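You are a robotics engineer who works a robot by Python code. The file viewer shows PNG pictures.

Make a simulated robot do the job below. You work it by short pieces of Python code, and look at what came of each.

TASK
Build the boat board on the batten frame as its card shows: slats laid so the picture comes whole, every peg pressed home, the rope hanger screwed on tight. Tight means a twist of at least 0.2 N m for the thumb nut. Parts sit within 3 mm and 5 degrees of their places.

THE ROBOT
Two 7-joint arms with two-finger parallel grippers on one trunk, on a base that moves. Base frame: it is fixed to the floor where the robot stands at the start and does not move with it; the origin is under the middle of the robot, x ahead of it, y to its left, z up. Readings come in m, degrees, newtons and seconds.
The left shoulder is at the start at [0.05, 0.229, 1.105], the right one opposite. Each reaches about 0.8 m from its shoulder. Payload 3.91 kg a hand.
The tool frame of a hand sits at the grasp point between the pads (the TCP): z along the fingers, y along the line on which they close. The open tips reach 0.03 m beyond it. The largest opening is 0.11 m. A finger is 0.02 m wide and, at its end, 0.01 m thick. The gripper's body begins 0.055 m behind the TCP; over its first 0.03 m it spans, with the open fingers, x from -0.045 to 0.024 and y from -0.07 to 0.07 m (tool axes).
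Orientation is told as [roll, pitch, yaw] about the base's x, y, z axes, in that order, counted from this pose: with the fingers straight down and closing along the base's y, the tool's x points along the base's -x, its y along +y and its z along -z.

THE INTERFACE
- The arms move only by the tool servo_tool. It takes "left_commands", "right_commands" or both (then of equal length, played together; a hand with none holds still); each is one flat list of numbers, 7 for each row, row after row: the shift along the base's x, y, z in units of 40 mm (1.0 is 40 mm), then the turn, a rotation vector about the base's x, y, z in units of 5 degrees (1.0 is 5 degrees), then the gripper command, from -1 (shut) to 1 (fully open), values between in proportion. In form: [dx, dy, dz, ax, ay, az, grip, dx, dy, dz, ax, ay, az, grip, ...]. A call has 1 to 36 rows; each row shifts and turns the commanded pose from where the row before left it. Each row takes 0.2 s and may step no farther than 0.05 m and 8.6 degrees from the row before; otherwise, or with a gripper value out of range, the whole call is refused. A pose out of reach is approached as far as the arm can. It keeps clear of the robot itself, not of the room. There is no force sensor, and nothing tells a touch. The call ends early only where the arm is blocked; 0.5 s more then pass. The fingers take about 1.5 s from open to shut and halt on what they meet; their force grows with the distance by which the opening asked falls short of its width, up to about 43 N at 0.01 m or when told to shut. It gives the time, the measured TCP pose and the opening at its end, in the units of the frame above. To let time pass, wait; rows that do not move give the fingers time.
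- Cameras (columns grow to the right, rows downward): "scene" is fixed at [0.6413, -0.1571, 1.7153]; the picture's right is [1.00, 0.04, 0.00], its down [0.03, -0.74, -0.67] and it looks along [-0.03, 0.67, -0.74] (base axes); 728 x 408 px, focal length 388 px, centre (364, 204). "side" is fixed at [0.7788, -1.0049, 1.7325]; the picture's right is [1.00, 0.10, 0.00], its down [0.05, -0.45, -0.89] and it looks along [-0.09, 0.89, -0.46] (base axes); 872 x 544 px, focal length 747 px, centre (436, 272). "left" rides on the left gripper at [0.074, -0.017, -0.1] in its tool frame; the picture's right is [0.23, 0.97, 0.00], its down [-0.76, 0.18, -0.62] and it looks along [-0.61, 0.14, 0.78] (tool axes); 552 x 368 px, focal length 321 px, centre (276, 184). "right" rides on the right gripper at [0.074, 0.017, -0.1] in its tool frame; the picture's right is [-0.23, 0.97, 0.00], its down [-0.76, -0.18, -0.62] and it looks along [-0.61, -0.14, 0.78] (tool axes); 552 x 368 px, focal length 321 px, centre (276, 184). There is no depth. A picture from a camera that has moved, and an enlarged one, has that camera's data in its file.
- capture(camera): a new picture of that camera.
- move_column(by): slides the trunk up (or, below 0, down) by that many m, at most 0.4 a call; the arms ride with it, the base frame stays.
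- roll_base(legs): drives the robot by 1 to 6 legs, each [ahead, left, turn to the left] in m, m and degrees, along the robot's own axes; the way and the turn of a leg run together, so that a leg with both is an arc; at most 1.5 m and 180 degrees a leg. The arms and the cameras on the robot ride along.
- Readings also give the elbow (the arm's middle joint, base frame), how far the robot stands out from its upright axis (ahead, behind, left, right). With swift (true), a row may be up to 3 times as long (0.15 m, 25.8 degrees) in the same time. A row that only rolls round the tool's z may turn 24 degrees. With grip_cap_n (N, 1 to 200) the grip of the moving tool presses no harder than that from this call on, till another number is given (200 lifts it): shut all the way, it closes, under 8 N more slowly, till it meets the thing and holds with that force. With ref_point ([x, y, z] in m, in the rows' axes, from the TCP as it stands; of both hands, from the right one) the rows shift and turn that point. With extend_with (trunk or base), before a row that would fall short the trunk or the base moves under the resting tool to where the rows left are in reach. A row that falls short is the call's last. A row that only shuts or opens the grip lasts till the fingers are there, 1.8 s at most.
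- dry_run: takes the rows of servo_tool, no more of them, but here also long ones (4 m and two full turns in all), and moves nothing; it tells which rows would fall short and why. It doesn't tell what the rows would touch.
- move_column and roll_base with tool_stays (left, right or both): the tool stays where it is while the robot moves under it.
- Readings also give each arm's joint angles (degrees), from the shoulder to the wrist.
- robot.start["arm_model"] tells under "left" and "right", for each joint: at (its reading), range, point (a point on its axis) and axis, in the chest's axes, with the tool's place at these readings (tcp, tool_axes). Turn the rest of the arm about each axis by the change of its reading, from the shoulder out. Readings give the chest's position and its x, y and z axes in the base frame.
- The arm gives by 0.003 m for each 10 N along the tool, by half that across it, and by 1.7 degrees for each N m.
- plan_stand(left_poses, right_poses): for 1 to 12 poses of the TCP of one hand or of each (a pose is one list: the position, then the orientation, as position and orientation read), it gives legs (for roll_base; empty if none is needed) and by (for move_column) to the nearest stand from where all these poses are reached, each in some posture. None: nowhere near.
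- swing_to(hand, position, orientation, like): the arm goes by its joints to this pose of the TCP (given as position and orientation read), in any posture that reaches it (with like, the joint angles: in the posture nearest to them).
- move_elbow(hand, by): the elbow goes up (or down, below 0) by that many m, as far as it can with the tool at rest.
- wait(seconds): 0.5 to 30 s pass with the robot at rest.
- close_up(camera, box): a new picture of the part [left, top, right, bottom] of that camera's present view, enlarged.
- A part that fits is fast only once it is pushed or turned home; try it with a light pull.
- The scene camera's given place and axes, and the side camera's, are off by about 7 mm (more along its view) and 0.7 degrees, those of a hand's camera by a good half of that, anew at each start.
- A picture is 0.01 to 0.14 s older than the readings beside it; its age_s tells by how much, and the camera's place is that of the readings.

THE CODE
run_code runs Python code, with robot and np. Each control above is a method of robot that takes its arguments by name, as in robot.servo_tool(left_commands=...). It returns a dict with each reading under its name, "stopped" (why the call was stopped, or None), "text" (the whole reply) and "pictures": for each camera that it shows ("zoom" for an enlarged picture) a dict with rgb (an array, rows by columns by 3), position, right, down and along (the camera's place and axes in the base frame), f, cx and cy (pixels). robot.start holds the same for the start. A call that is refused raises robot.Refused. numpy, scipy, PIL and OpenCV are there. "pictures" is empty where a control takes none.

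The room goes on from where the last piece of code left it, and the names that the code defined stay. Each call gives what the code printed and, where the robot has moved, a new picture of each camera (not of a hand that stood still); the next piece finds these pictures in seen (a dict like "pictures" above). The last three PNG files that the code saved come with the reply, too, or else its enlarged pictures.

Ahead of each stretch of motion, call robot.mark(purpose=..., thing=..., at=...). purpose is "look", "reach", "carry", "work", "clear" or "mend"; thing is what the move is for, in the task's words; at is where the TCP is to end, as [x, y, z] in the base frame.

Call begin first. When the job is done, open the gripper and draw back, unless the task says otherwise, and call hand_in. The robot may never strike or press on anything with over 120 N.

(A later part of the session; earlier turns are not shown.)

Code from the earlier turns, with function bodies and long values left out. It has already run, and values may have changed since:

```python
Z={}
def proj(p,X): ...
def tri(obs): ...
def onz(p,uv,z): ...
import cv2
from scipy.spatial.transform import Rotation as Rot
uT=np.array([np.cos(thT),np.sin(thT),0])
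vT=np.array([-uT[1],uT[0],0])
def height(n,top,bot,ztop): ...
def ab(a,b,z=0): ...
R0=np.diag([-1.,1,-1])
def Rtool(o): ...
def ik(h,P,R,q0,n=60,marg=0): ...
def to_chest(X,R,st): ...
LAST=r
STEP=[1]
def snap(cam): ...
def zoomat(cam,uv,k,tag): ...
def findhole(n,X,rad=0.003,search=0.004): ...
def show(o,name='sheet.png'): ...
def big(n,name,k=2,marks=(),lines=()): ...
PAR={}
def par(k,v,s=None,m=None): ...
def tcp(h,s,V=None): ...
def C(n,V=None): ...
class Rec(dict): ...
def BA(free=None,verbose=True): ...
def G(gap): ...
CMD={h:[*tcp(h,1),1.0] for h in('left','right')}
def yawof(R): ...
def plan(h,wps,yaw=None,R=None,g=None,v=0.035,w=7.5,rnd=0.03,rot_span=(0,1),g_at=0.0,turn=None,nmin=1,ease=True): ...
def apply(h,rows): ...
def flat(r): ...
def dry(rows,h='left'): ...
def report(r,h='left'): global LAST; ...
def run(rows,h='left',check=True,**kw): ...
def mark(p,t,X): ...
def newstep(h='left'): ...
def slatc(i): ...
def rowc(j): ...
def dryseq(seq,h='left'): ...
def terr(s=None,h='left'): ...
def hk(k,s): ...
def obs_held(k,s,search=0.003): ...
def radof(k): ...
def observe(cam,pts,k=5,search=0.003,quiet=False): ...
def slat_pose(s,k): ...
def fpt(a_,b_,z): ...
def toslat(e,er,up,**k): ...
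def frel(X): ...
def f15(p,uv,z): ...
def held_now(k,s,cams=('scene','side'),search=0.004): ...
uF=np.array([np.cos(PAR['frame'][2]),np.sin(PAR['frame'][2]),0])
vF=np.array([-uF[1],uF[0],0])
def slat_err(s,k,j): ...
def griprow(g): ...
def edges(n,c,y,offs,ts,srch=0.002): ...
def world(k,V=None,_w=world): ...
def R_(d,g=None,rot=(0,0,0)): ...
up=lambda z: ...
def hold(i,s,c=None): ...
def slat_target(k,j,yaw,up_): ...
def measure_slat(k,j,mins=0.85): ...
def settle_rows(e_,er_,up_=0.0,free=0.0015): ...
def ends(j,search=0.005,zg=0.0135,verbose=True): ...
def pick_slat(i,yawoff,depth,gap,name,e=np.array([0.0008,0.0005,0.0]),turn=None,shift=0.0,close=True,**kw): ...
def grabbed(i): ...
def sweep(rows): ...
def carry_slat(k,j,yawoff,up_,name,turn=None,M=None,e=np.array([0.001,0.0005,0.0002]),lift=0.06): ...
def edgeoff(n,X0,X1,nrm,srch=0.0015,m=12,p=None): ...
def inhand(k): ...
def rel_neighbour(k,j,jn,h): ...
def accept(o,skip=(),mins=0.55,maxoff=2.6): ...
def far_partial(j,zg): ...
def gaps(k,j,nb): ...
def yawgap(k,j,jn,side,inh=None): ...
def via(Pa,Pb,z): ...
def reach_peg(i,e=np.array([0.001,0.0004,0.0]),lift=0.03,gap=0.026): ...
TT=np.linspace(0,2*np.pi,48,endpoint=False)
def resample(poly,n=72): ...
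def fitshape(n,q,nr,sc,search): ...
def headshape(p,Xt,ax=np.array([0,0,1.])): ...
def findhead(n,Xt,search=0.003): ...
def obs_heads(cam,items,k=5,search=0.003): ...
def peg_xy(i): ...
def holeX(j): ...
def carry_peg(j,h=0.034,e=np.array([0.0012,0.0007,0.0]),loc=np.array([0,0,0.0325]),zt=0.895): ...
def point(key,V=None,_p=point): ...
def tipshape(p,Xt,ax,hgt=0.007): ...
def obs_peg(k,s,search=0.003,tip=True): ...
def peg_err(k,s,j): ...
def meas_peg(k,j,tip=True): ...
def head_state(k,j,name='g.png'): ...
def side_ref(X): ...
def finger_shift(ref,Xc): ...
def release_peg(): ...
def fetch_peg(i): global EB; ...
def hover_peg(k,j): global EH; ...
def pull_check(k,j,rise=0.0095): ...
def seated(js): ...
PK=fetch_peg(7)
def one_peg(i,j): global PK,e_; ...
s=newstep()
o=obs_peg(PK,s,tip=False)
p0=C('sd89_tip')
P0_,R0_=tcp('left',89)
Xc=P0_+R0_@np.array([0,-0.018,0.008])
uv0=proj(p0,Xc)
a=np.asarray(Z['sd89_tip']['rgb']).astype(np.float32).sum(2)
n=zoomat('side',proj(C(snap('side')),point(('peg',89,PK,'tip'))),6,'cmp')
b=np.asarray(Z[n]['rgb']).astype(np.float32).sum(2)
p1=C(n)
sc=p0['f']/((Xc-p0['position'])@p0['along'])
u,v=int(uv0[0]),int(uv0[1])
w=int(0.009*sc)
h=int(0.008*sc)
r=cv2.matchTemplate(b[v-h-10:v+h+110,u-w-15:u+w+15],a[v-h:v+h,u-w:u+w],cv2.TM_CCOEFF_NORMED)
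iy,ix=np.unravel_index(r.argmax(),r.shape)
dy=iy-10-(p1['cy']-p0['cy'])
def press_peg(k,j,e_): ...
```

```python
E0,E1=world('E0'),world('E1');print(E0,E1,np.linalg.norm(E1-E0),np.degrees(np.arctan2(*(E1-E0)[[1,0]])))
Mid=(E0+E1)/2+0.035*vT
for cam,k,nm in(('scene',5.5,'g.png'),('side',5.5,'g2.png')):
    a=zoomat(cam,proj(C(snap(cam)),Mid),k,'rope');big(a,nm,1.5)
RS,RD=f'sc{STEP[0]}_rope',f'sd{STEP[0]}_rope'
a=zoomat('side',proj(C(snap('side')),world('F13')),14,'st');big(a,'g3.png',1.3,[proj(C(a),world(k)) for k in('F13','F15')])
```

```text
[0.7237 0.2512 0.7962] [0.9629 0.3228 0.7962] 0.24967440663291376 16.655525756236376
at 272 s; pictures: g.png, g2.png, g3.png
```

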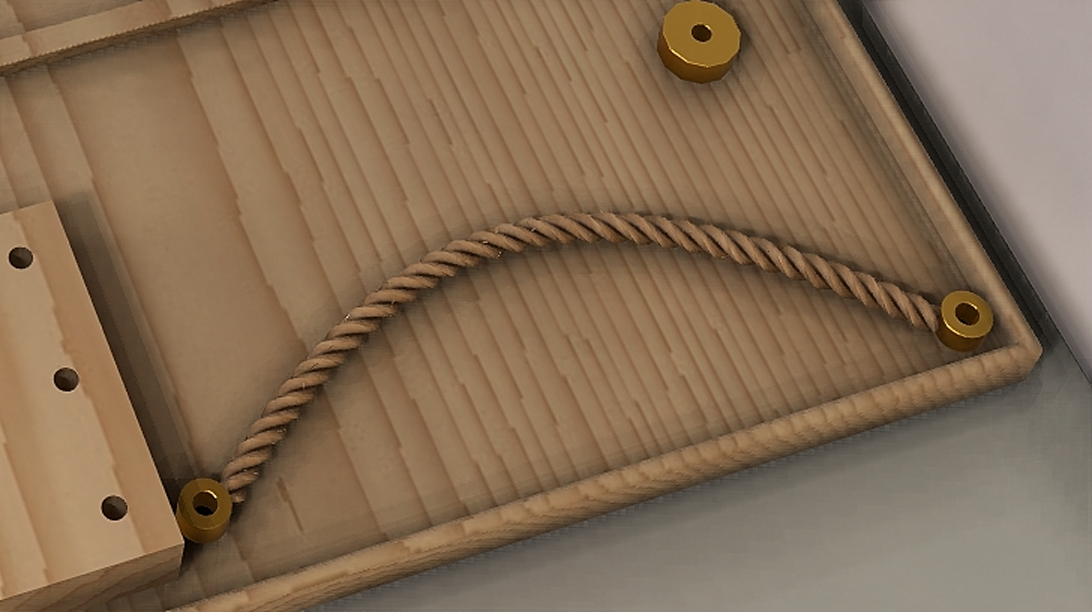

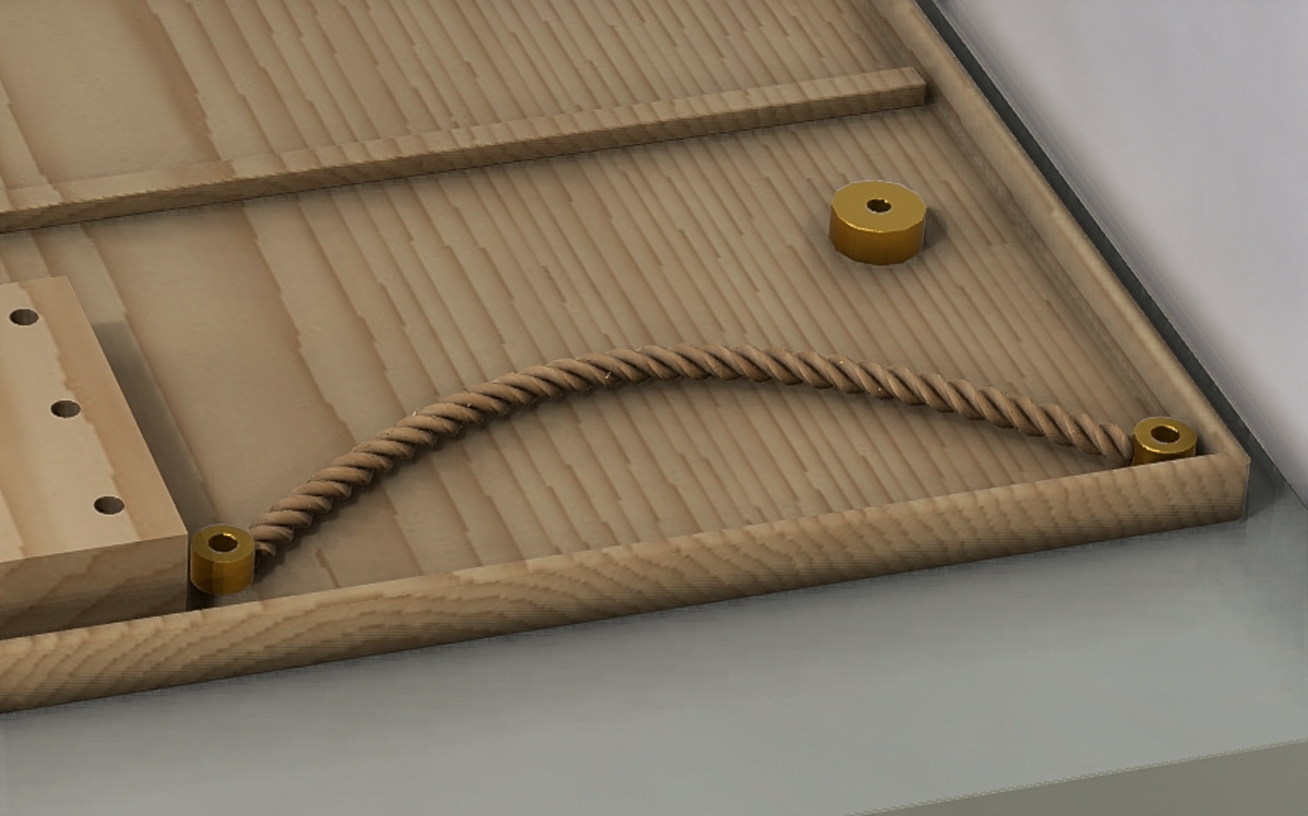

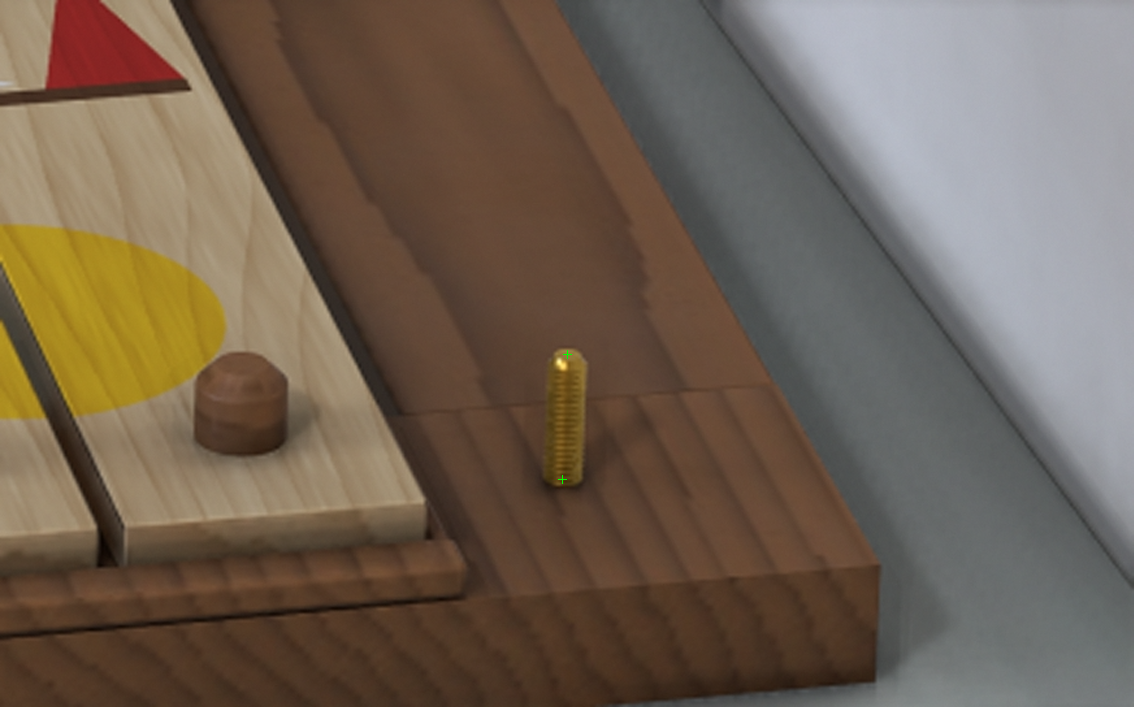

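```python
ex=(E1-E0)/np.linalg.norm(E1-E0);ey=np.array([-ex[1],ex[0],0]);EM=(E0+E1)/2
def rr(X): d=X-EM;return np.round(1000*np.array([d@ex,d@ey,d[2]]),1)
pS,pD=C(RS),C(RD)
for uv in [(240,475),(285,400),(340,338),(400,288),(470,250),(540,229),(610,225),(680,233),(750,250),(820,272),(890,298),(925,315)]: print(rr(onz(pS,np.array(uv)/1.5,0.7902)),end=' ')
print()
for uv in [(275,530),(350,470),(430,425),(520,387),(610,365),(700,360),(790,367),(880,380),(970,400),(1060,422),(1110,440)]: print(rr(onz(pD,np.array(uv)/1.5,0.7902)),end=' ')
print()
print('rope dia',np.linalg.norm(onz(pS,np.array((610,211))/1.5,0.79)-onz(pS,np.array((610,240))/1.5,0.79)))
zt=PAR['z0'][0]-0.020;p=C(a)
for uv in [(760,72),(1000,400),(1134,590)]: X=onz(p,np.array(uv)/1.3,zt);print('wall foot',X@uT,X@vT,frel(X))
X=onz(pD,np.array((1308,500))/1.5,zt);print(X@uT,X@vT)
print('frame h',height(a,np.array((879,564))/1.3,np.array((875,681))/1.3,PAR['z0'][0]))
print('nut h',height(RD,np.array((878,230))/1.5,np.array((879,264))/1.5,0.7962),'eye h',height(RD,np.array((223,561))/1.5,np.array((223,595))/1.5,0.7962))
for k in('F12','F13','N0','N1','E0','E1'): print(k,world(k),round(world(k)@uT,4),round(world(k)@vT,4))
for k in('E0','E1','N0','N1'):
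    g=[]
    for cam in('scene','side'):
        n=zoomat(cam,proj(C(snap(cam)),world(k)),6,k);f=findhole(n,world(k),radof(k),0.002);g.append((C(n),f[0]))
    print(k,tri(g)[0])
```

```text
[-110.7    8.5   -6. ] [-89.7  28.   -6. ] [-66.4  43.2  -6. ] [-42.3  54.7  -6. ] [-16.1  61.6  -6. ] [ 8.3 63.1 -6. ] [30.6 58.9 -6. ] [51.3 50.8 -6. ] [70.6 39.9 -6. ] [88.9 27.3 -6. ] [106.5  13.7  -6. ] [114.7   5.7  -6. ] 
[-108.9   10.1   -6. ] [-84.   31.4  -6. ] [-58.7  46.6  -6. ] [-31.2  58.6  -6. ] [-5.1 63.9 -6. ] [18.9 61.7 -6. ] [41.4 54.2 -6. ] [62.9 44.2 -6. ] [83.3 31.3 -6. ] [103.1  17.6  -6. ] [113.2   7.7  -6. ] 
rope dia 0.01036304549928183
wall foot 1.050010670990907 0.6839384734797129 [251.78  47.69 -20.  ]
wall foot 1.0496119500886223 0.5625726193608268 [258.5  -73.49 -20.  ]
wall foot 1.0486577837450606 0.49754397712356113 [ 261.36 -138.46  -20.  ]
1.0505142578628843 -0.03845503313972566
frame h 0.0197
nut h 0.011 eye h 0.010499999999999999
F12 [0.6589 1.0528 0.8201] 0.9779 0.7656
F13 [0.7301 0.8131 0.8201] 0.9632 0.516
N0 [0.8359 0.618  0.7962] 0.9964 0.2966
N1 [0.8924 0.4213 0.7962] 0.9825 0.0923
E0 [0.7237 0.2512 0.7962] 0.766 -0.0101
E1 [0.9629 0.3228 0.7962] 1.0153 -0.0242
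E0 [0.7236 0.2514 0.7958]
E1 [0.963  0.3233 0.7957]
N0 [0.8359 0.6179 0.7962]
N1 [0.8924 0.4212 0.7962]
at 272 s; pictures: 1431_zoom.png, 1433_zoom.png, 1435_zoom.png
```

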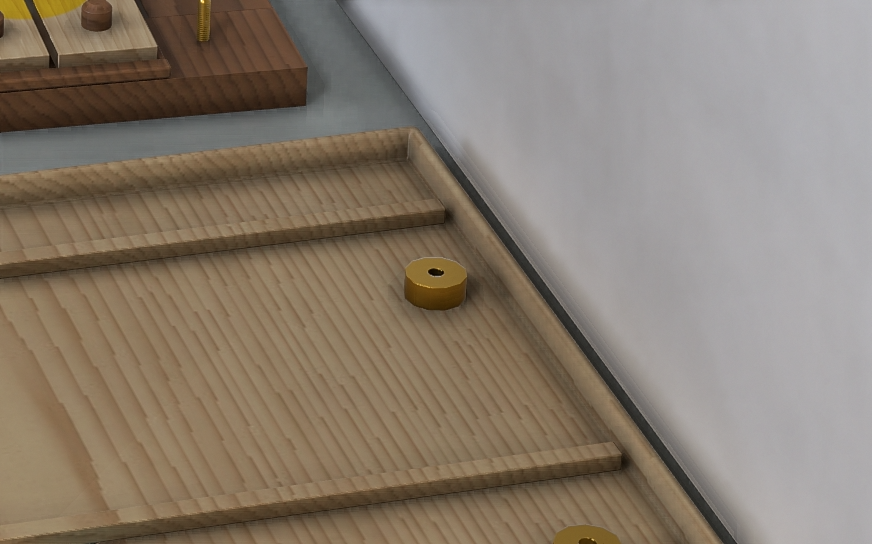

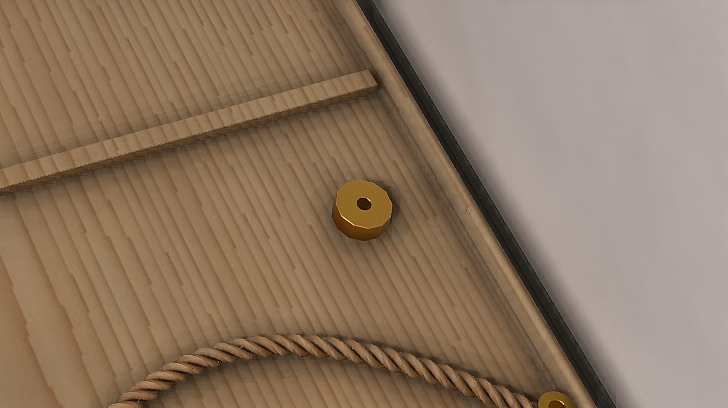

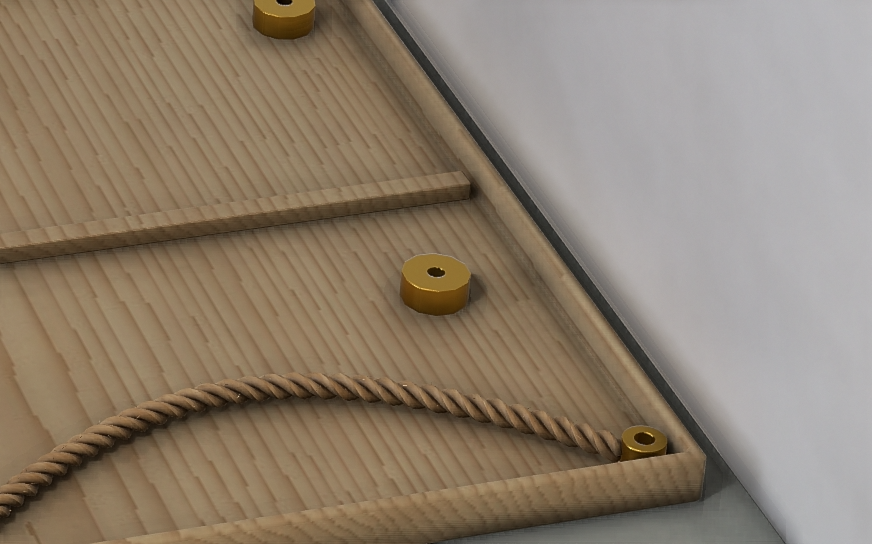

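```python
def Ryp(yaw,pitch): return Rot.from_euler('z',yaw,degrees=True).as_matrix()@Rot.from_euler('y',-pitch,degrees=True).as_matrix()@R0
yawR=np.degrees(np.arctan2(ex[1],ex[0]));yawF=np.degrees(PAR['frame'][2])
Gp=E0+0.020*ex+0.0137*ey;Gp[2]=0.790
Gq=world('F12')-0.020*vF+0.0137*uF;Gq[2]=PAR['z0'][0]+0.006
Rp,Rq=Ryp(yawR+42,14),Ryp(yawF-90+42,14)
K2={'pick':(Gp-Rp[:,2]*0.0275,Rp),'place':(Gq-Rq[:,2]*0.0275,Rq),'placeH':(Gq-Rq[:,2]*0.0275+up(0.04),Rq),'N0':(world('N0')+up(0.021),Rtool([0,0,20])),'N1':(world('N1')+up(0.021),Rtool([0,0,20])),
'S12a':(world('F12')+up(0.03),Rtool([0,0,125])),'S12b':(world('F12')+up(0.03),Rtool([0,0,-85])),'S13a':(world('F13')+up(0.03),Rtool([0,0,140])),'S13b':(world('F13')+up(0.03),Rtool([0,0,-100]))}
for hd,a_,b_ in[(-45,0.266,0.38),(-50,0.266,0.40),(-50,0.266,0.42),(-40,0.266,0.36)]:
    X=ab(a_,b_);st=(X[0],X[1],hd,1.105);print('==',hd,a_,b_)
    for k,(P,R) in K2.items():
        Pc,Rc=to_chest(P,R,st);q,ok=ik('left',Pc,Rc,[80,70,-90,60,90,-80,0]);print('  ',k,ok,q.round(0))
print(CMD['left'][0],LAST['robot x, y, heading'])
```

```text
== -45 0.266 0.38
   pick True [ 80.  35. -92.  65.  76. -89. 135.]
   place True [  95.  120. -114.   38.  118.  -71.  -74.]
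   placeH True [  90.  122. -104.   41.  113.  -76.  -71.]
   N0 True [ 75.  82. -91.  68.  94. -74.  50.]
   N1 True [ 79.  43. -89.  27.  92. -80.  49.]
   S12a True [  85.  116. -113.   37.  114.  -76.   88.]
   S12b True [  89.  117. -111.   37.  108.  -77. -121.]
   S13a True [ 76. 115. -96.  84.  98. -72. 153.]
   S13b True [ 77. 115. -96.  84.  98. -72. -87.]
== -50 0.266 0.4
   pick True [ 80.  40. -92.  66.  76. -89. 136.]
   place True [  95.  127. -112.   40.  116.  -72.  -73.]
   placeH True [  91.  128. -103.   43.  112.  -76.  -70.]
   N0 True [ 74.  87. -92.  69.  96. -73.  51.]
   N1 True [ 78.  49. -89.  30.  93. -79.  51.]
   S12a True [  86.  122. -113.   39.  113.  -75.   89.]
   S12b True [  90.  123. -110.   39.  106.  -78. -120.]
   S13a False [  24.  123.  -84.  109.   84.  -29. -165.]
   S13b True [ 77. 120. -98.  85.  98. -72. -87.]
== -50 0.266 0.42
   pick True [ 80.  36. -92.  58.  77. -89. 133.]
   place True [  93.  128. -111.   47.  115.  -69.  -68.]
   placeH True [  89.  130. -102.   50.  112.  -74.  -65.]
   N0 True [ 74.  84. -92.  67.  95. -73.  52.]
   N1 True [ 79.  39. -89.  13.  94. -80.  43.]
   S12a True [  83.  124. -111.   46.  112.  -74.   94.]
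   S12b True [  87.  124. -108.   46.  106.  -76. -115.]
   S13a False [  26.  119.  -79.  108.   86.  -36. -165.]
   S13b True [ 77. 118. -97.  86.  98. -72. -84.]
== -40 0.266 0.36
   pick True [ 80.  30. -92.  64.  75. -90. 134.]
   place True [  95.  113. -118.   35.  122.  -71.  -75.]
   placeH True [  90.  115. -105.   38.  115.  -76.  -72.]
   N0 True [ 76.  76. -91.  66.  93. -75.  49.]
   N1 True [ 80.  36. -89.  22.  92. -80.  46.]
   S12a True [  84.  109. -114.   34.  116.  -76.   86.]
   S12b True [  89.  109. -113.   34.  111.  -77. -123.]
   S13a True [ 76. 109. -94.  82.  97. -73. 152.]
   S13b True [ 77. 109. -95.  82.  97. -74. -88.]
[0.3693 0.9659 0.8439] [0.1402, 0.383, -17.0]
at 272 s; pictures: none, as the robot has not moved
```

```python
n=snap('scene');a=zoomat('scene',(262,330),5,'foot');big(a,'g.png',1.3);b=zoomat('side',(305,455),5,'knee');big(b,'g2.png',1)
```

```text
at 272 s; pictures: g.png, g2.png
```

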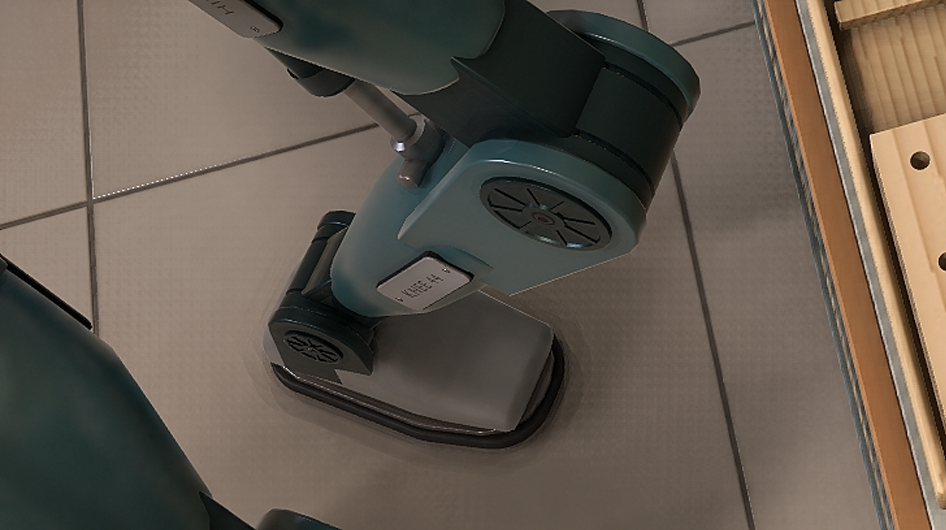

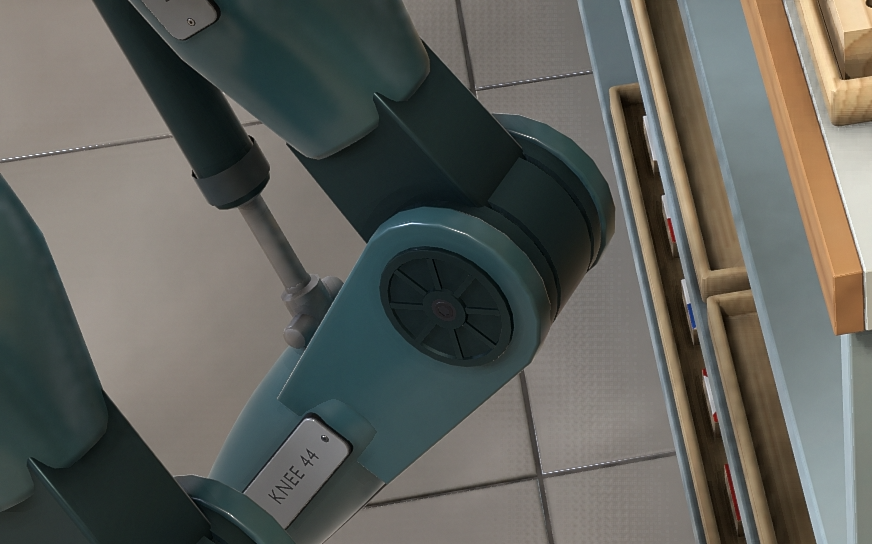

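```python
Kc=tri([(C(a),np.array((543,216))/1.3),(C(b),(445,310))]);Kf=tri([(C(a),np.array((697,85))/1.3),(C(b),(612,205))]);toe=onz(C(a),np.array((565,365))/1.3,0.01)
B0=np.array([0.1402,0.3826,0]);Rb=Rot.from_euler('z',-17,degrees=True)
for nm,X in(('knee hub',Kc[0]),('knee front outer',Kf[0]),('toe',toe)):
    r_=Rb.inv().apply(X-B0);print(nm,X,'robot',r_,[round(float((ab(0.262+0.004*t,0.312+0.088*t)+Rot.from_euler('z',-17-33*t,degrees=True).apply(r_))@uT),3) for t in(0,0.33,0.66,1)])
```

```text
knee hub [0.3205 0.4237 0.4308] robot [0.1604 0.092  0.4308] [0.445, 0.439, 0.427, 0.407]
knee front outer [0.3927 0.4962 0.4444] robot [0.2082 0.1825 0.4444] [0.538, 0.538, 0.529, 0.509]
toe [0.2509 0.5081 0.01  ] robot [0.0692 0.1524 0.01  ] [0.409, 0.423, 0.431, 0.433]
at 272 s; pictures: none, as the robot has not moved
```

```python
P0=CMD['left'][0];mark('clear','oak peg',P0+up(0.06))
run(np.array([R_(up(-0.0015),G(0.026)),R_(up(0.012),G(0.026)),R_(up(0.028),G(0.026)),R_(up(0.02),G(0.026))]))
def drive(a_,b_,hd):
    x,y,h0=LAST['robot x, y, heading'];B0=np.array([x,y,0]);B1=ab(a_,b_);dh=hd-h0;h2=np.radians(dh/2)
    leg=Rot.from_euler('z',-h0-dh/2,degrees=True).apply(B1-B0)/(np.sin(h2)/h2 if abs(h2)>1e-6 else 1);Rz=Rot.from_euler('z',dh,degrees=True)
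    return [float(leg[0]),float(leg[1]),float(dh)],B1+Rz.apply(CMD['left'][0]-B0),Rz.as_matrix()@CMD['left'][1]
leg,Pn,Rn=drive(0.266,0.40,-50);print(leg,Pn,Pn@uT,Pn@vT)
mark('reach','rope hanger',Pn)
r=robot.roll_base(legs=[leg]);CMD['left'][0],CMD['left'][1]=Pn,Rn;report(r);print(r['robot x, y, heading'])
s=newstep();print(terr());seated([0,1,6,7])
```

```text
t 273.3 stopped None pos [0.3707, 0.9686, 0.9054] err mm [1.4 2.7 3. ] ori [-0.1, 0.1, 18.0] cmd [ 0.  0. 18.] gap 0.0265 q [88.0, 141.5, -92.1, 105.6, 90.6, -86.5, -1.0] chest z 1.1064
[-0.06899987060189082, 0.05605109610877956, -33.0] [0.6236 0.8307 0.9024] 0.8690844838841578 0.5688482851175346
t 275.4 stopped None pos [0.6264, 0.831, 0.9054] err mm [2.8 0.3 3. ] ori [0.0, 0.2, -14.8] cmd [  0.   0. -15.] gap 0.0265 q [88.0, 141.5, -92.2, 105.6, 90.6, -86.4, -1.0] chest z 1.1078
[0.1113, 0.4636, -49.7]
(array([0.004 , 0.    , 0.0036]), array([0.0517, 0.1508, 0.1488]))
0 [('scene', 0.95, [-0.33, -0.13]), ('side', 0.93, [-0.21, 0.02])]
1 [('scene', 0.88, [0.28, -0.31]), ('side', 0.88, [0.27, -0.2])]
6 [('scene', 0.91, [-0.2, -0.03]), ('side', 0.9, [-0.35, -0.14])]
7 [('scene', 0.89, [-0.0, -0.26]), ('side', 0.9, [0.02, -0.27])]
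at 275 s; pictures: scene, right, left, side, heads.png
```

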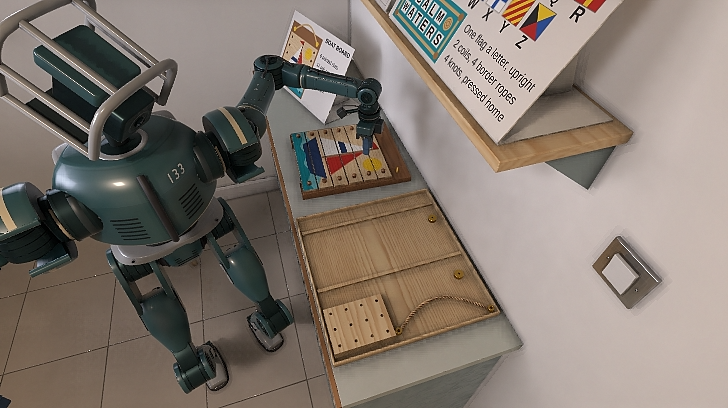

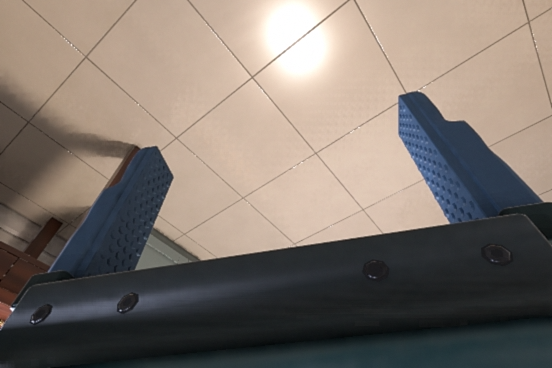

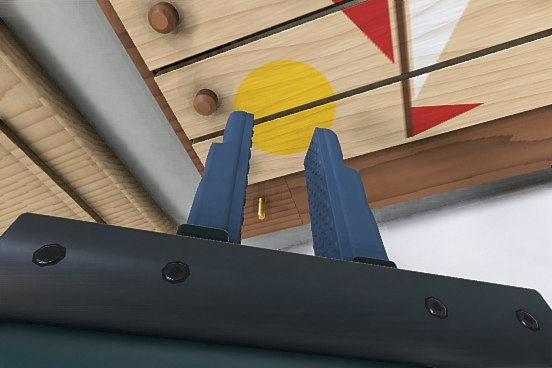

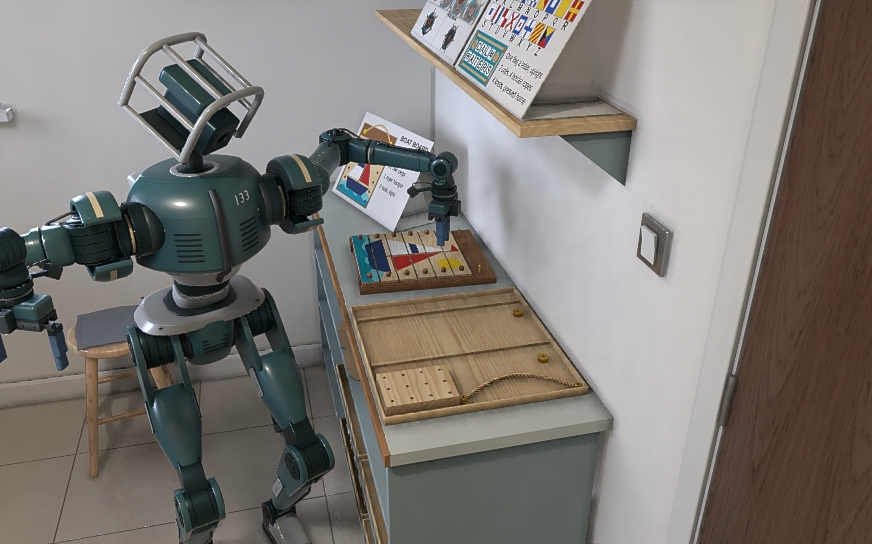

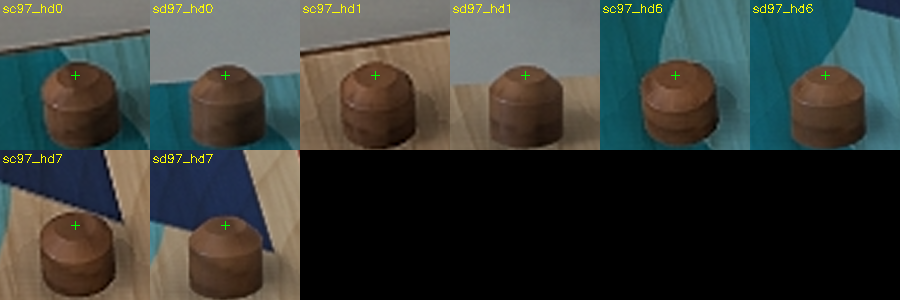

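```python
CMD['left'][0]=CMD['left'][0]+np.array([0.0028,0,0.0028]);CMD['left'][1]=Rot.from_euler('z',0.15,degrees=True).as_matrix()@CMD['left'][1]
Tp=Gp-Rp[:,2]*0.0275;P0=CMD['left'][0]
mark('reach','rope hanger',Tp)
rows=plan('left',[Tp+up(0.07),Tp+up(0.012)],R=Rp,g=G(0.021),g_at=0.1,rot_span=(0.05,0.85),rnd=0.05,v=0.04)
run(rows)
s=newstep();o=observe('left',['E0']);accept(o,mins=0.7,maxoff=3.1);BA(free=[f'tp_left{s}'],verbose=0);print(terr())
P,R=tcp('left',s);print('grip point in tool',R.T@(Gp-P)*1000)
a=zoomat('left',(283,115),2.5,'g');p=C(a);xs=np.linspace(-0.118,-0.05,20)
big(a,'g.png',2,[proj(p,Gp)],[proj(p,np.array([E0*[1,1,0]+(x+0.125)*ex+0.063*np.sin(np.pi*(x+0.125)/0.25)*ey+up(0.79) for x in xs]))])
```

```text
t 279.6 stopped None pos [0.7357, 0.2648, 0.8287] err mm [0.2 0.4 0. ] ori [-0.2, -13.8, 58.7] cmd [ -0.   -14.    58.66] gap 0.0217 q [81.6, 41.0, -93.4, 66.9, 77.7, -89.0, 136.0] chest z 1.1073
left E0 [306.  91.] score 1.18 off mm [-0.1  0.3]
worst [(0.1, 'l98_E0')]
(array([ 0.0014,  0.0002, -0.0001]), array([-0.3104, -0.1016,  0.0394]))
grip point in tool [ 3.6138  1.2397 38.7961]
at 280 s; pictures: scene, left, side, g.png
```

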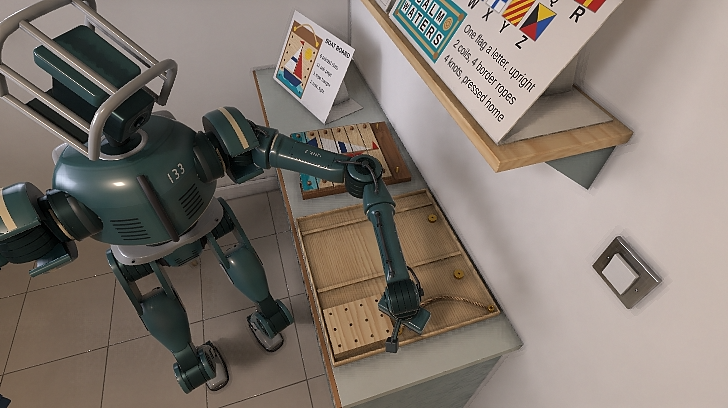

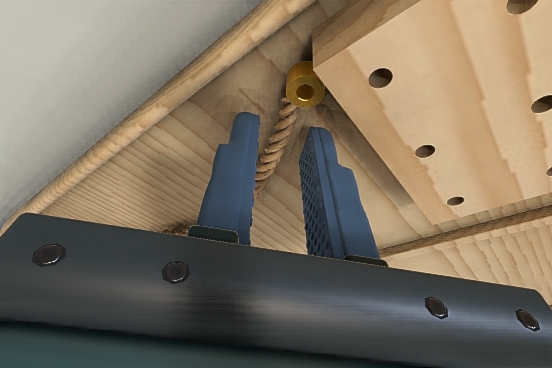

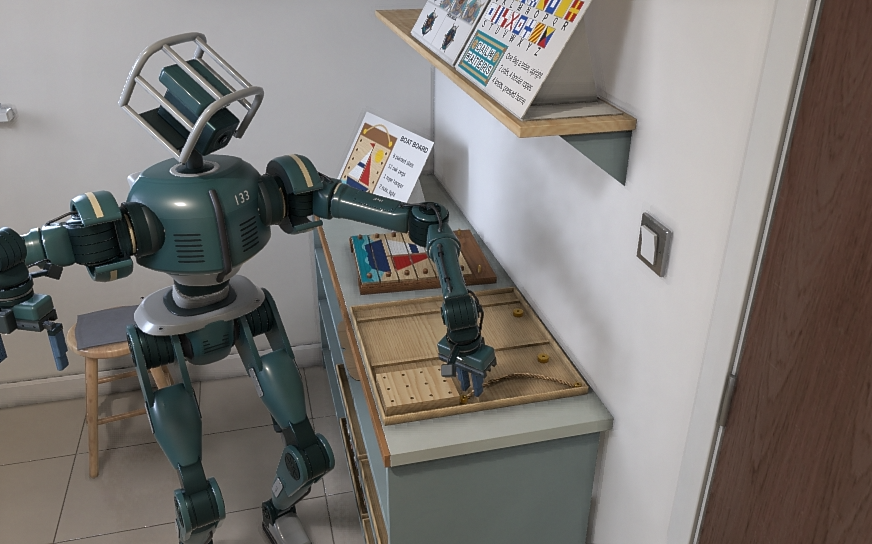

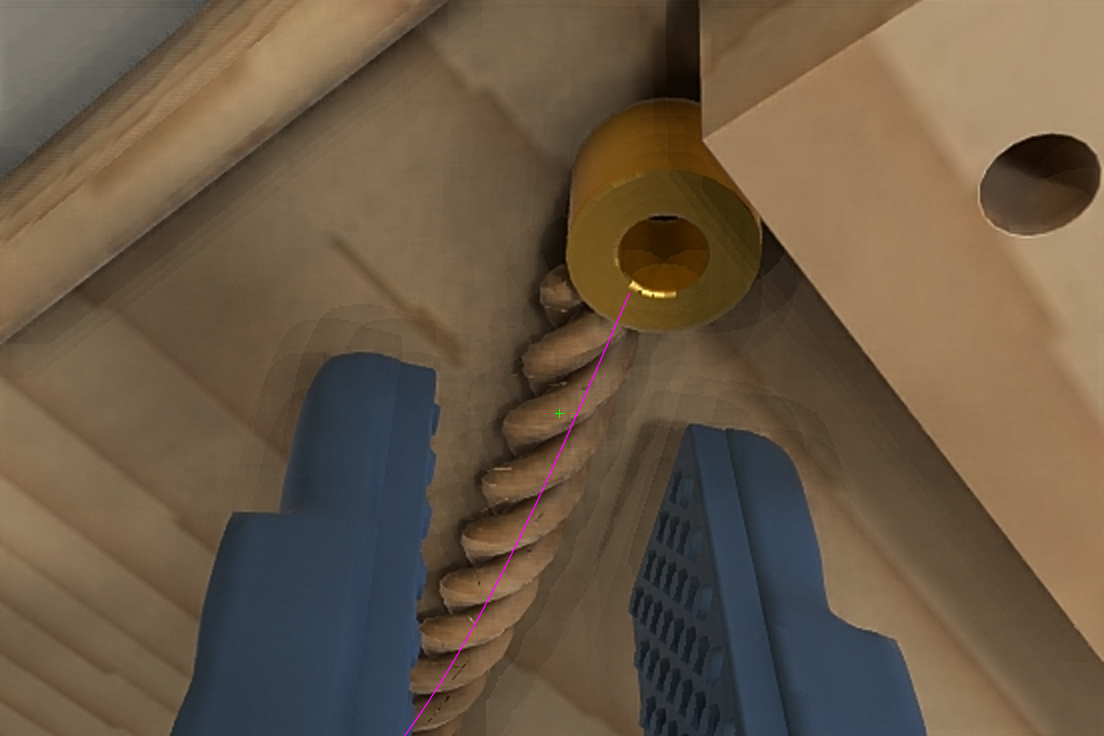

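```python
pts=np.array([onz(p,np.array(uv)/2,0.790) for uv in[(577,360),(558,420),(537,478),(517,530),(495,580),(474,630)]])
loc=np.array([[(x-E0)@ex,(x-E0)@ey] for x in pts])*1000;print(loc.round(1),np.degrees(np.arctan(np.polyfit(loc[:4,0],loc[:4,1],1)[0])))
tl=np.array([R.T@(x-P) for x in pts])*1000;print(tl.round(1))
```

```text
[[15.   9.2]
 [20.6 14.2]
 [26.5 19.3]
 [32.4 24.2]
 [38.8 29.1]
 [45.5 34.4]] 40.64570685157489
[[ 10.1   1.3  37.2]
 [  2.9   1.3  39. ]
 [ -4.8   1.   40.9]
 [-12.2   0.7  42.7]
 [-19.9   0.1  44.6]
 [-28.3  -0.5  46.6]]
at 280 s; pictures: none, as the robot has not moved
```

```python
d=(Gp-P)-R@np.array([0,0,0.0275]);print(d)
run(np.r_[[R_(d*[1,1,0]+up(-0.004),rot=(0,0,-1.2)),R_(up((d[2]+0.004)/2)),R_(up((d[2]+0.004)/2))]])
assert LAST['left_position'][2]-CMD['left'][0][2]<0.0025
run(griprow(-1))
s=newstep();o=observe('left',['E0'])+observe('side',['E1'],k=6,search=0.006)+observe('scene',['E1'],k=6,search=0.006)
S_PICK=s
mark('carry','rope hanger',Gq-Rq[:,2]*0.0275)
run(plan('left',[CMD['left'][0]+0.003*ex+up(0.006),CMD['left'][0]+0.003*ex+up(0.045)],v=0.015,rnd=0.004))
s=newstep();a=zoomat('side',proj(C(snap('side')),Mid+up(0.03)),5,'rope');big(a,'g.png',1.3)
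```

```text
[-0.0014 -0.0001 -0.0118]
t 280.7 stopped None pos [0.7336, 0.2641, 0.8179] err mm [-0.4 -0.2  1.1] ori [-0.3, -13.8, 57.7] cmd [ -0.   -14.    57.46] gap 0.0217 q [80.5, 40.9, -93.5, 67.0, 77.1, -87.8, 135.5] chest z 1.1073
t 281.4 stopped None pos [0.7334, 0.2641, 0.8178] err mm [-0.6 -0.2  1. ] ori [-0.3, -13.8, 57.2] cmd [ -0.   -14.    57.46] gap 0.0064 q [80.5, 40.9, -93.5, 67.3, 77.0, -87.7, 135.1] chest z 1.1073
left E0 [299. 110.] score 1.05 off mm [1.2 0.4]
side E1 [578. 384.] score 1.11 off mm [-0.3  0.6]
scene E1 [491. 308.] score 1.29 off mm [-0.6  0.6]
t 282.8 stopped None pos [0.7356, 0.2654, 0.8621] err mm [-1.3  0.2  0.3] ori [-0.2, -13.7, 57.1] cmd [ -0.   -14.    57.46] gap 0.0064 q [84.5, 42.3, -92.6, 69.1, 78.5, -92.2, 134.5] chest z 1.1101
at 283 s; pictures: scene, left, side, g.png
```

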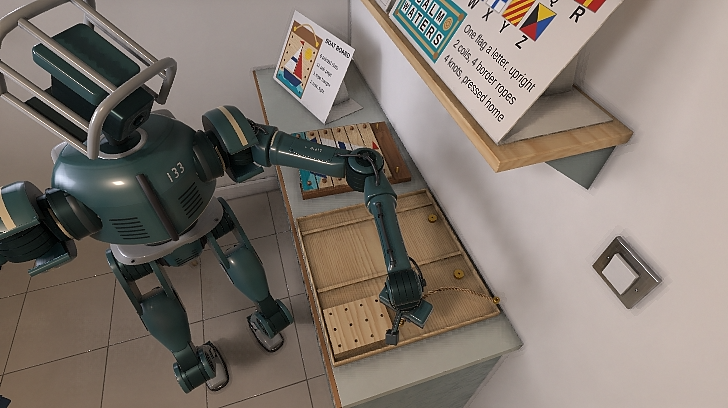

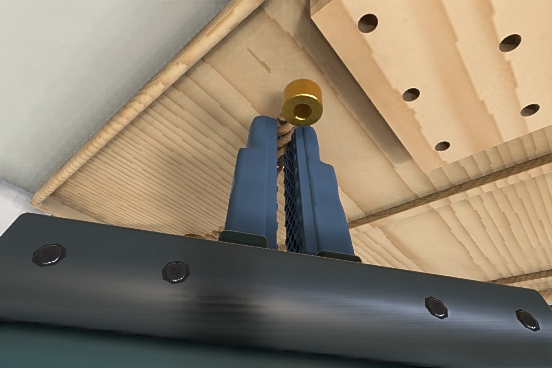

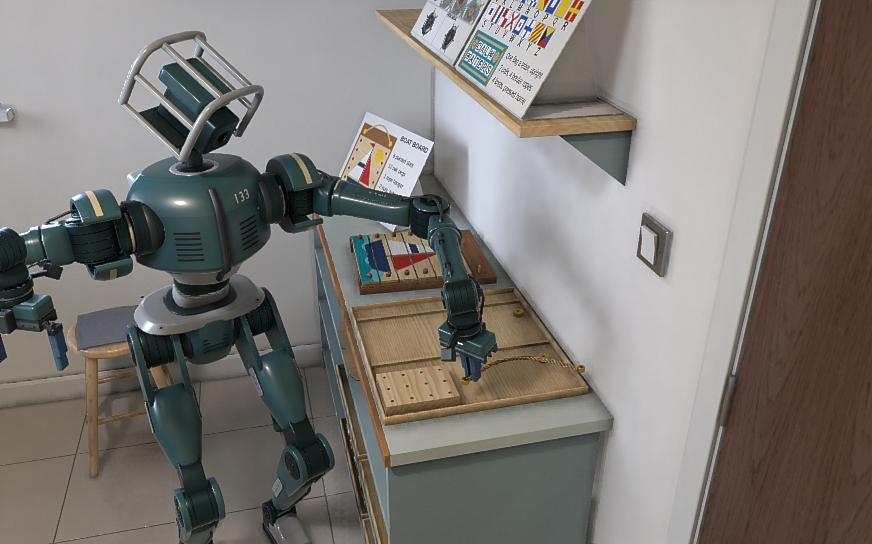

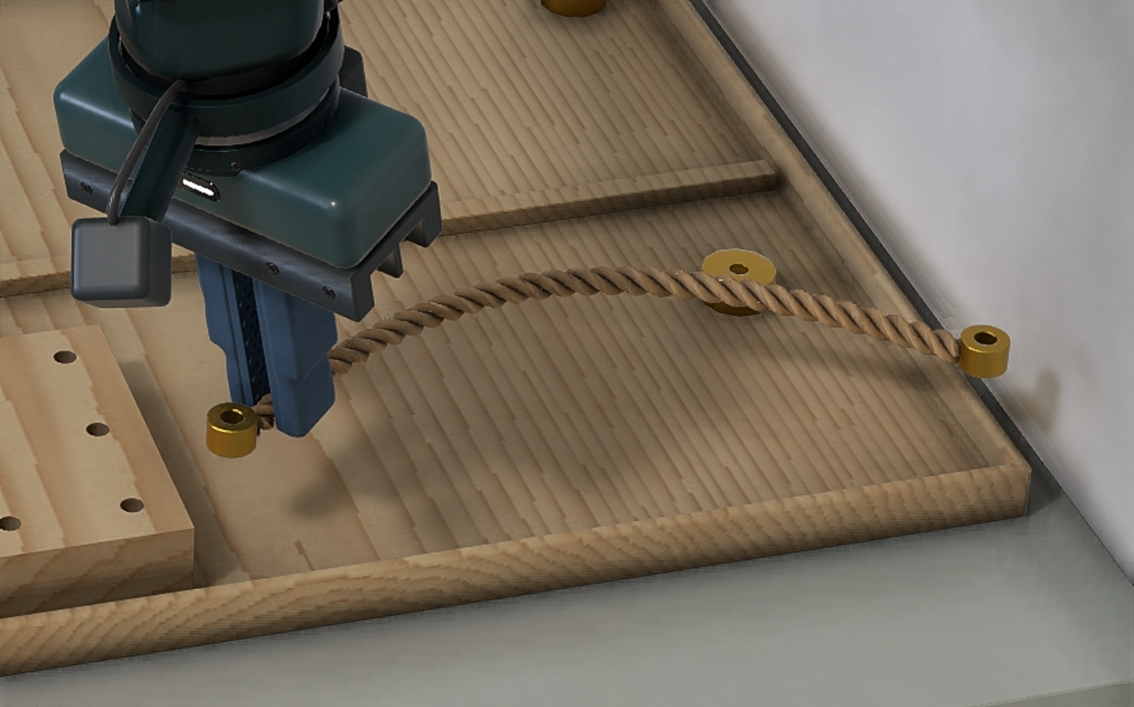

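```python
def radof(k):
    if not isinstance(k,str): return 0.00375 if k[3].startswith('rp') else 0.0034 if k[3].startswith('nut') else 0.0038
    return 0.0038 if k[0] in 'SH' else 0.00375 if k[0]=='E' else 0.0034 if k[0]=='N' else 0.0031
P,R=tcp('left',S_PICK);Rh=np.c_[ex,ey,[0,0,1]]
par('rp',np.r_[R.T@(EM*[1,1,0]+up(0.7958)-P),Rot.from_matrix(R.T@Rh).as_rotvec()],[0.002,0.002,0.003,0.02,0.02,0.02])
def obs_rope(k,s,search=0.004):
    o=sum([observe(c,hk(k,s),k=6 if c!='left' else 4,search=search) for c in('left','scene','side')],[]);show(o);return o
o=obs_rope('rp',s);accept(o,mins=0.85,maxoff=4.1);BA(free=['rp',f'tp_left{s}'],verbose=0)
for key in hk('rp',s): print(point(key))
def rope_pts(k,P,R):
    v=PAR[k];xs=np.linspace(-0.125,0.125,21);loc=np.c_[xs,0.063*np.sin(np.pi*(xs+0.125)/0.25),-0.006+0*xs];return P+(v[:3]+Rot.from_rotvec(v[3:]).apply(loc))@R.T
def rope_goal(k,h):
    v=PAR[k];Rg=np.c_[-vF,uF,[0,0,1]]@Rot.from_rotvec(v[3:]).as_matrix().T;cg=(world('F14')+world('F15'))/2+up(0.012+h);return cg-Rg@v[:3],Rg
BODY=np.array([[x,y,z] for x,y,z in[(sx*0.025,sy*0.057,z) for sx in(-1,1) for sy in(-1,1) for z in(-0.055,-0.075,-0.10)]+[(-0.049,sy*0.02,z) for sy in(-1,1) for z in(-0.058,-0.1)]+[(x,y,z) for x in(0.065,0.1) for y in(-0.034,0.0) for z in(-0.09,-0.128)]+[(0.05*np.cos(t),0.05*np.sin(t),-0.19) for t in TT[::6]]])
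cardA,cardB=np.array([0.4541,1.0731,0.78]),np.array([0.5664,1.1799,1.048])
def clear(rows,k=None):
    Pp,Rp_=CMD['left'][0].copy(),CMD['left'][1].copy();w=[];cd=[];rw=[];rz=[]
    for r_ in rows:
        Pp=Pp+r_[:3]*0.04;Rp_=Rot.from_rotvec(np.radians(r_[3:6]*5)).as_matrix()@Rp_;B=Pp+BODY@Rp_.T;w.append(1.05-(B@uT).max())
        d=(cardB-cardA)/np.linalg.norm(cardB-cardA);cd.append(np.linalg.norm(np.cross(B-cardA,d),axis=1).min())
        if k: X=rope_pts(k,Pp,Rp_);rw.append(1.05-(X@uT).max()-0.006);rz.append(X[:,2].min()-0.006)
    print('hand to wall %.1f mm, to card edge %.0f mm'%(min(w)*1e3,min(cd)*1e3), ('rope to wall %s'%np.round(np.array(rw)*1e3).tolist() if k else ''))
Tq,Rg=rope_goal('rp',0.027);print(Tq,yawof(Rg));e=terr(s)[0]*0.5+np.array([0.0005,0,0])
P0=CMD['left'][0]
rows=plan('left',[ab(0.79,0.12,0.882),ab(0.93,0.62,0.882),Tq-e+up(0.016)-0.004*uT,Tq-e],R=Rg,rot_span=(0.05,0.7),rnd=0.06,v=0.035)
print(len(rows),dry(rows[:36]));clear(rows,'rp')
```

```text
left rp- [300. 109.] score 0.91 off mm [1. 1.]
scene rp+ [497. 299.] score 1.22 off mm [-0.3 -0.2]
scene rp- [401. 323.] score 0.99 off mm [-0.  -1.4]
side rp+ [581. 367.] score 1.15 off mm [ 0.2 -0. ]
side rp- [466. 379.] score 1.08 off mm [-0.1 -1. ]
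worst [(1.0, 'sc100_rp+'), (0.7, 'sd100_rp+'), (0.7, 'sc100_rp-'), (0.3, 'sd100_rp-')]
[0.9657 0.3236 0.8395]
[0.7258 0.253  0.8407]
[0.6707 1.0409 0.86  ] [ -0.4056 -13.9226 -32.6357]
26 every row is in reach
hand to wall 13.6 mm, to card edge 47 mm rope to wall [26.0, 25.0, 25.0, 26.0, 29.0, 32.0, 35.0, 40.0, 46.0, 55.0, 65.0, 71.0, 75.0, 79.0, 82.0, 85.0, 88.0, 85.0, 76.0, 66.0, 55.0, 43.0, 30.0, 20.0, 13.0, 11.0]
at 283 s; pictures: scene, side, sheet.png
```

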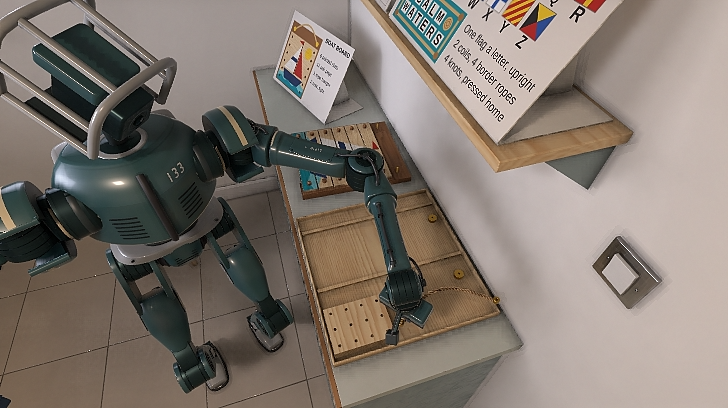

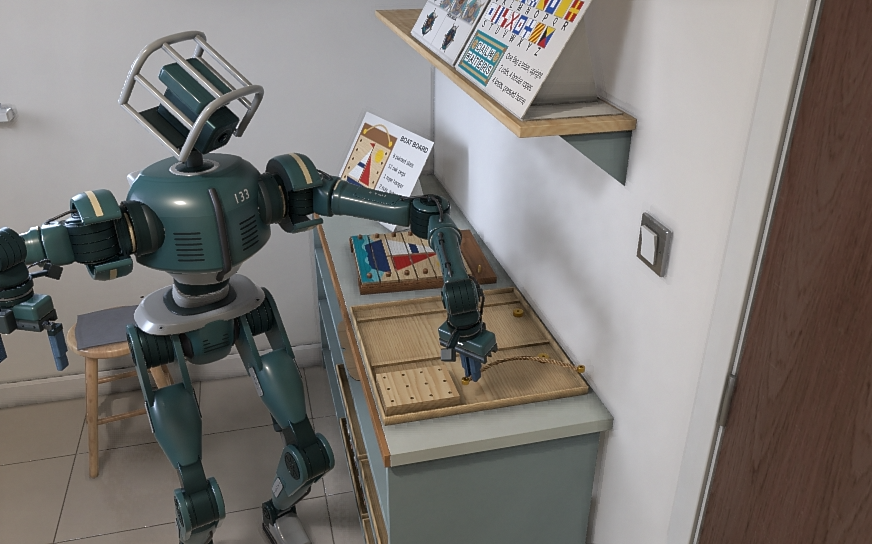

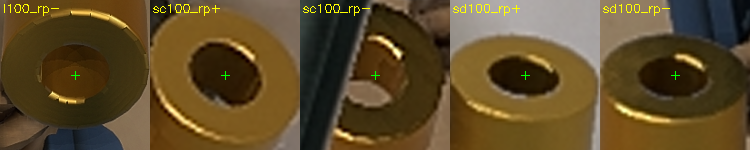

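```python
a=zoomat('side',proj(C(snap('side')),world('F12')),16,'st');big(a,'g3.png',1,[proj(C(a),world(k)) for k in('F12','F14')])
mark('carry','rope hanger',Tq-up(0.027));run(rows)
def rope_meas(k,prev):
    s=newstep();par(k,PAR[prev],[0.001,0.001,0.001,0.01,0.01,0.01]);o=obs_rope(k,s,0.005)
    o2=obs_heads('left',[(f'HD{j}',holeX(j)+up(0.012)) for j in(4,5)],4,0.004);print([(x[1],round(x[3],2),x[4].round(1).tolist()) for x in o2])
    accept(o,mins=0.85,maxoff=5.1);accept(o2,mins=0.6,maxoff=4);BA(free=[k,f'tp_left{s}'],verbose=0)
    A,B=point(hk(k,s)[1]),point(hk(k,s)[0]);print('far eye',frel(A)-[175,125,12],'near eye',frel(B)-[175,-125,12]);return A,B
def world(k,V=None,_w=world):
    if k[:2]=='HD': return _w('F'+k[2:],V)+[0,0,0.024]
    return _w(k,V)
A,B=rope_meas('rp1','rp')
```

```text
t 288.5 stopped None pos [0.669, 1.0417, 0.8607] err mm [-0.8  0.7  1. ] ori [-0.1, -13.7, -32.4] cmd [ -0.41 -13.92 -32.64] gap 0.0064 q [98.2, 127.7, -100.6, 40.2, 103.0, -79.2, -71.7] chest z 1.1082
left rp1- [302. 112.] score 1.09 off mm [-0.1 -0.2]
scene rp1+ [398. 163.] score 1.30 off mm [-1.2  0.4]
scene rp1- [378. 119.] score 0.92 off mm [-4.3  0.7]
side rp1+ [480. 260.] score 0.96 off mm [-1.2 -0.1]
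side rp1- [460. 223.] score 0.73 off mm [-4.6  5.3]
[]
worst [(2.8, 'sc101_rp1-'), (0.8, 'sc101_rp1+'), (0.7, 'sd101_rp1+'), (0.4, 'l101_rp1-')]
far eye [-3.63  0.83 27.59] near eye [-0.2   0.85 26.1 ]
at 288 s; pictures: scene, left, side, g3.png, sheet.png
```

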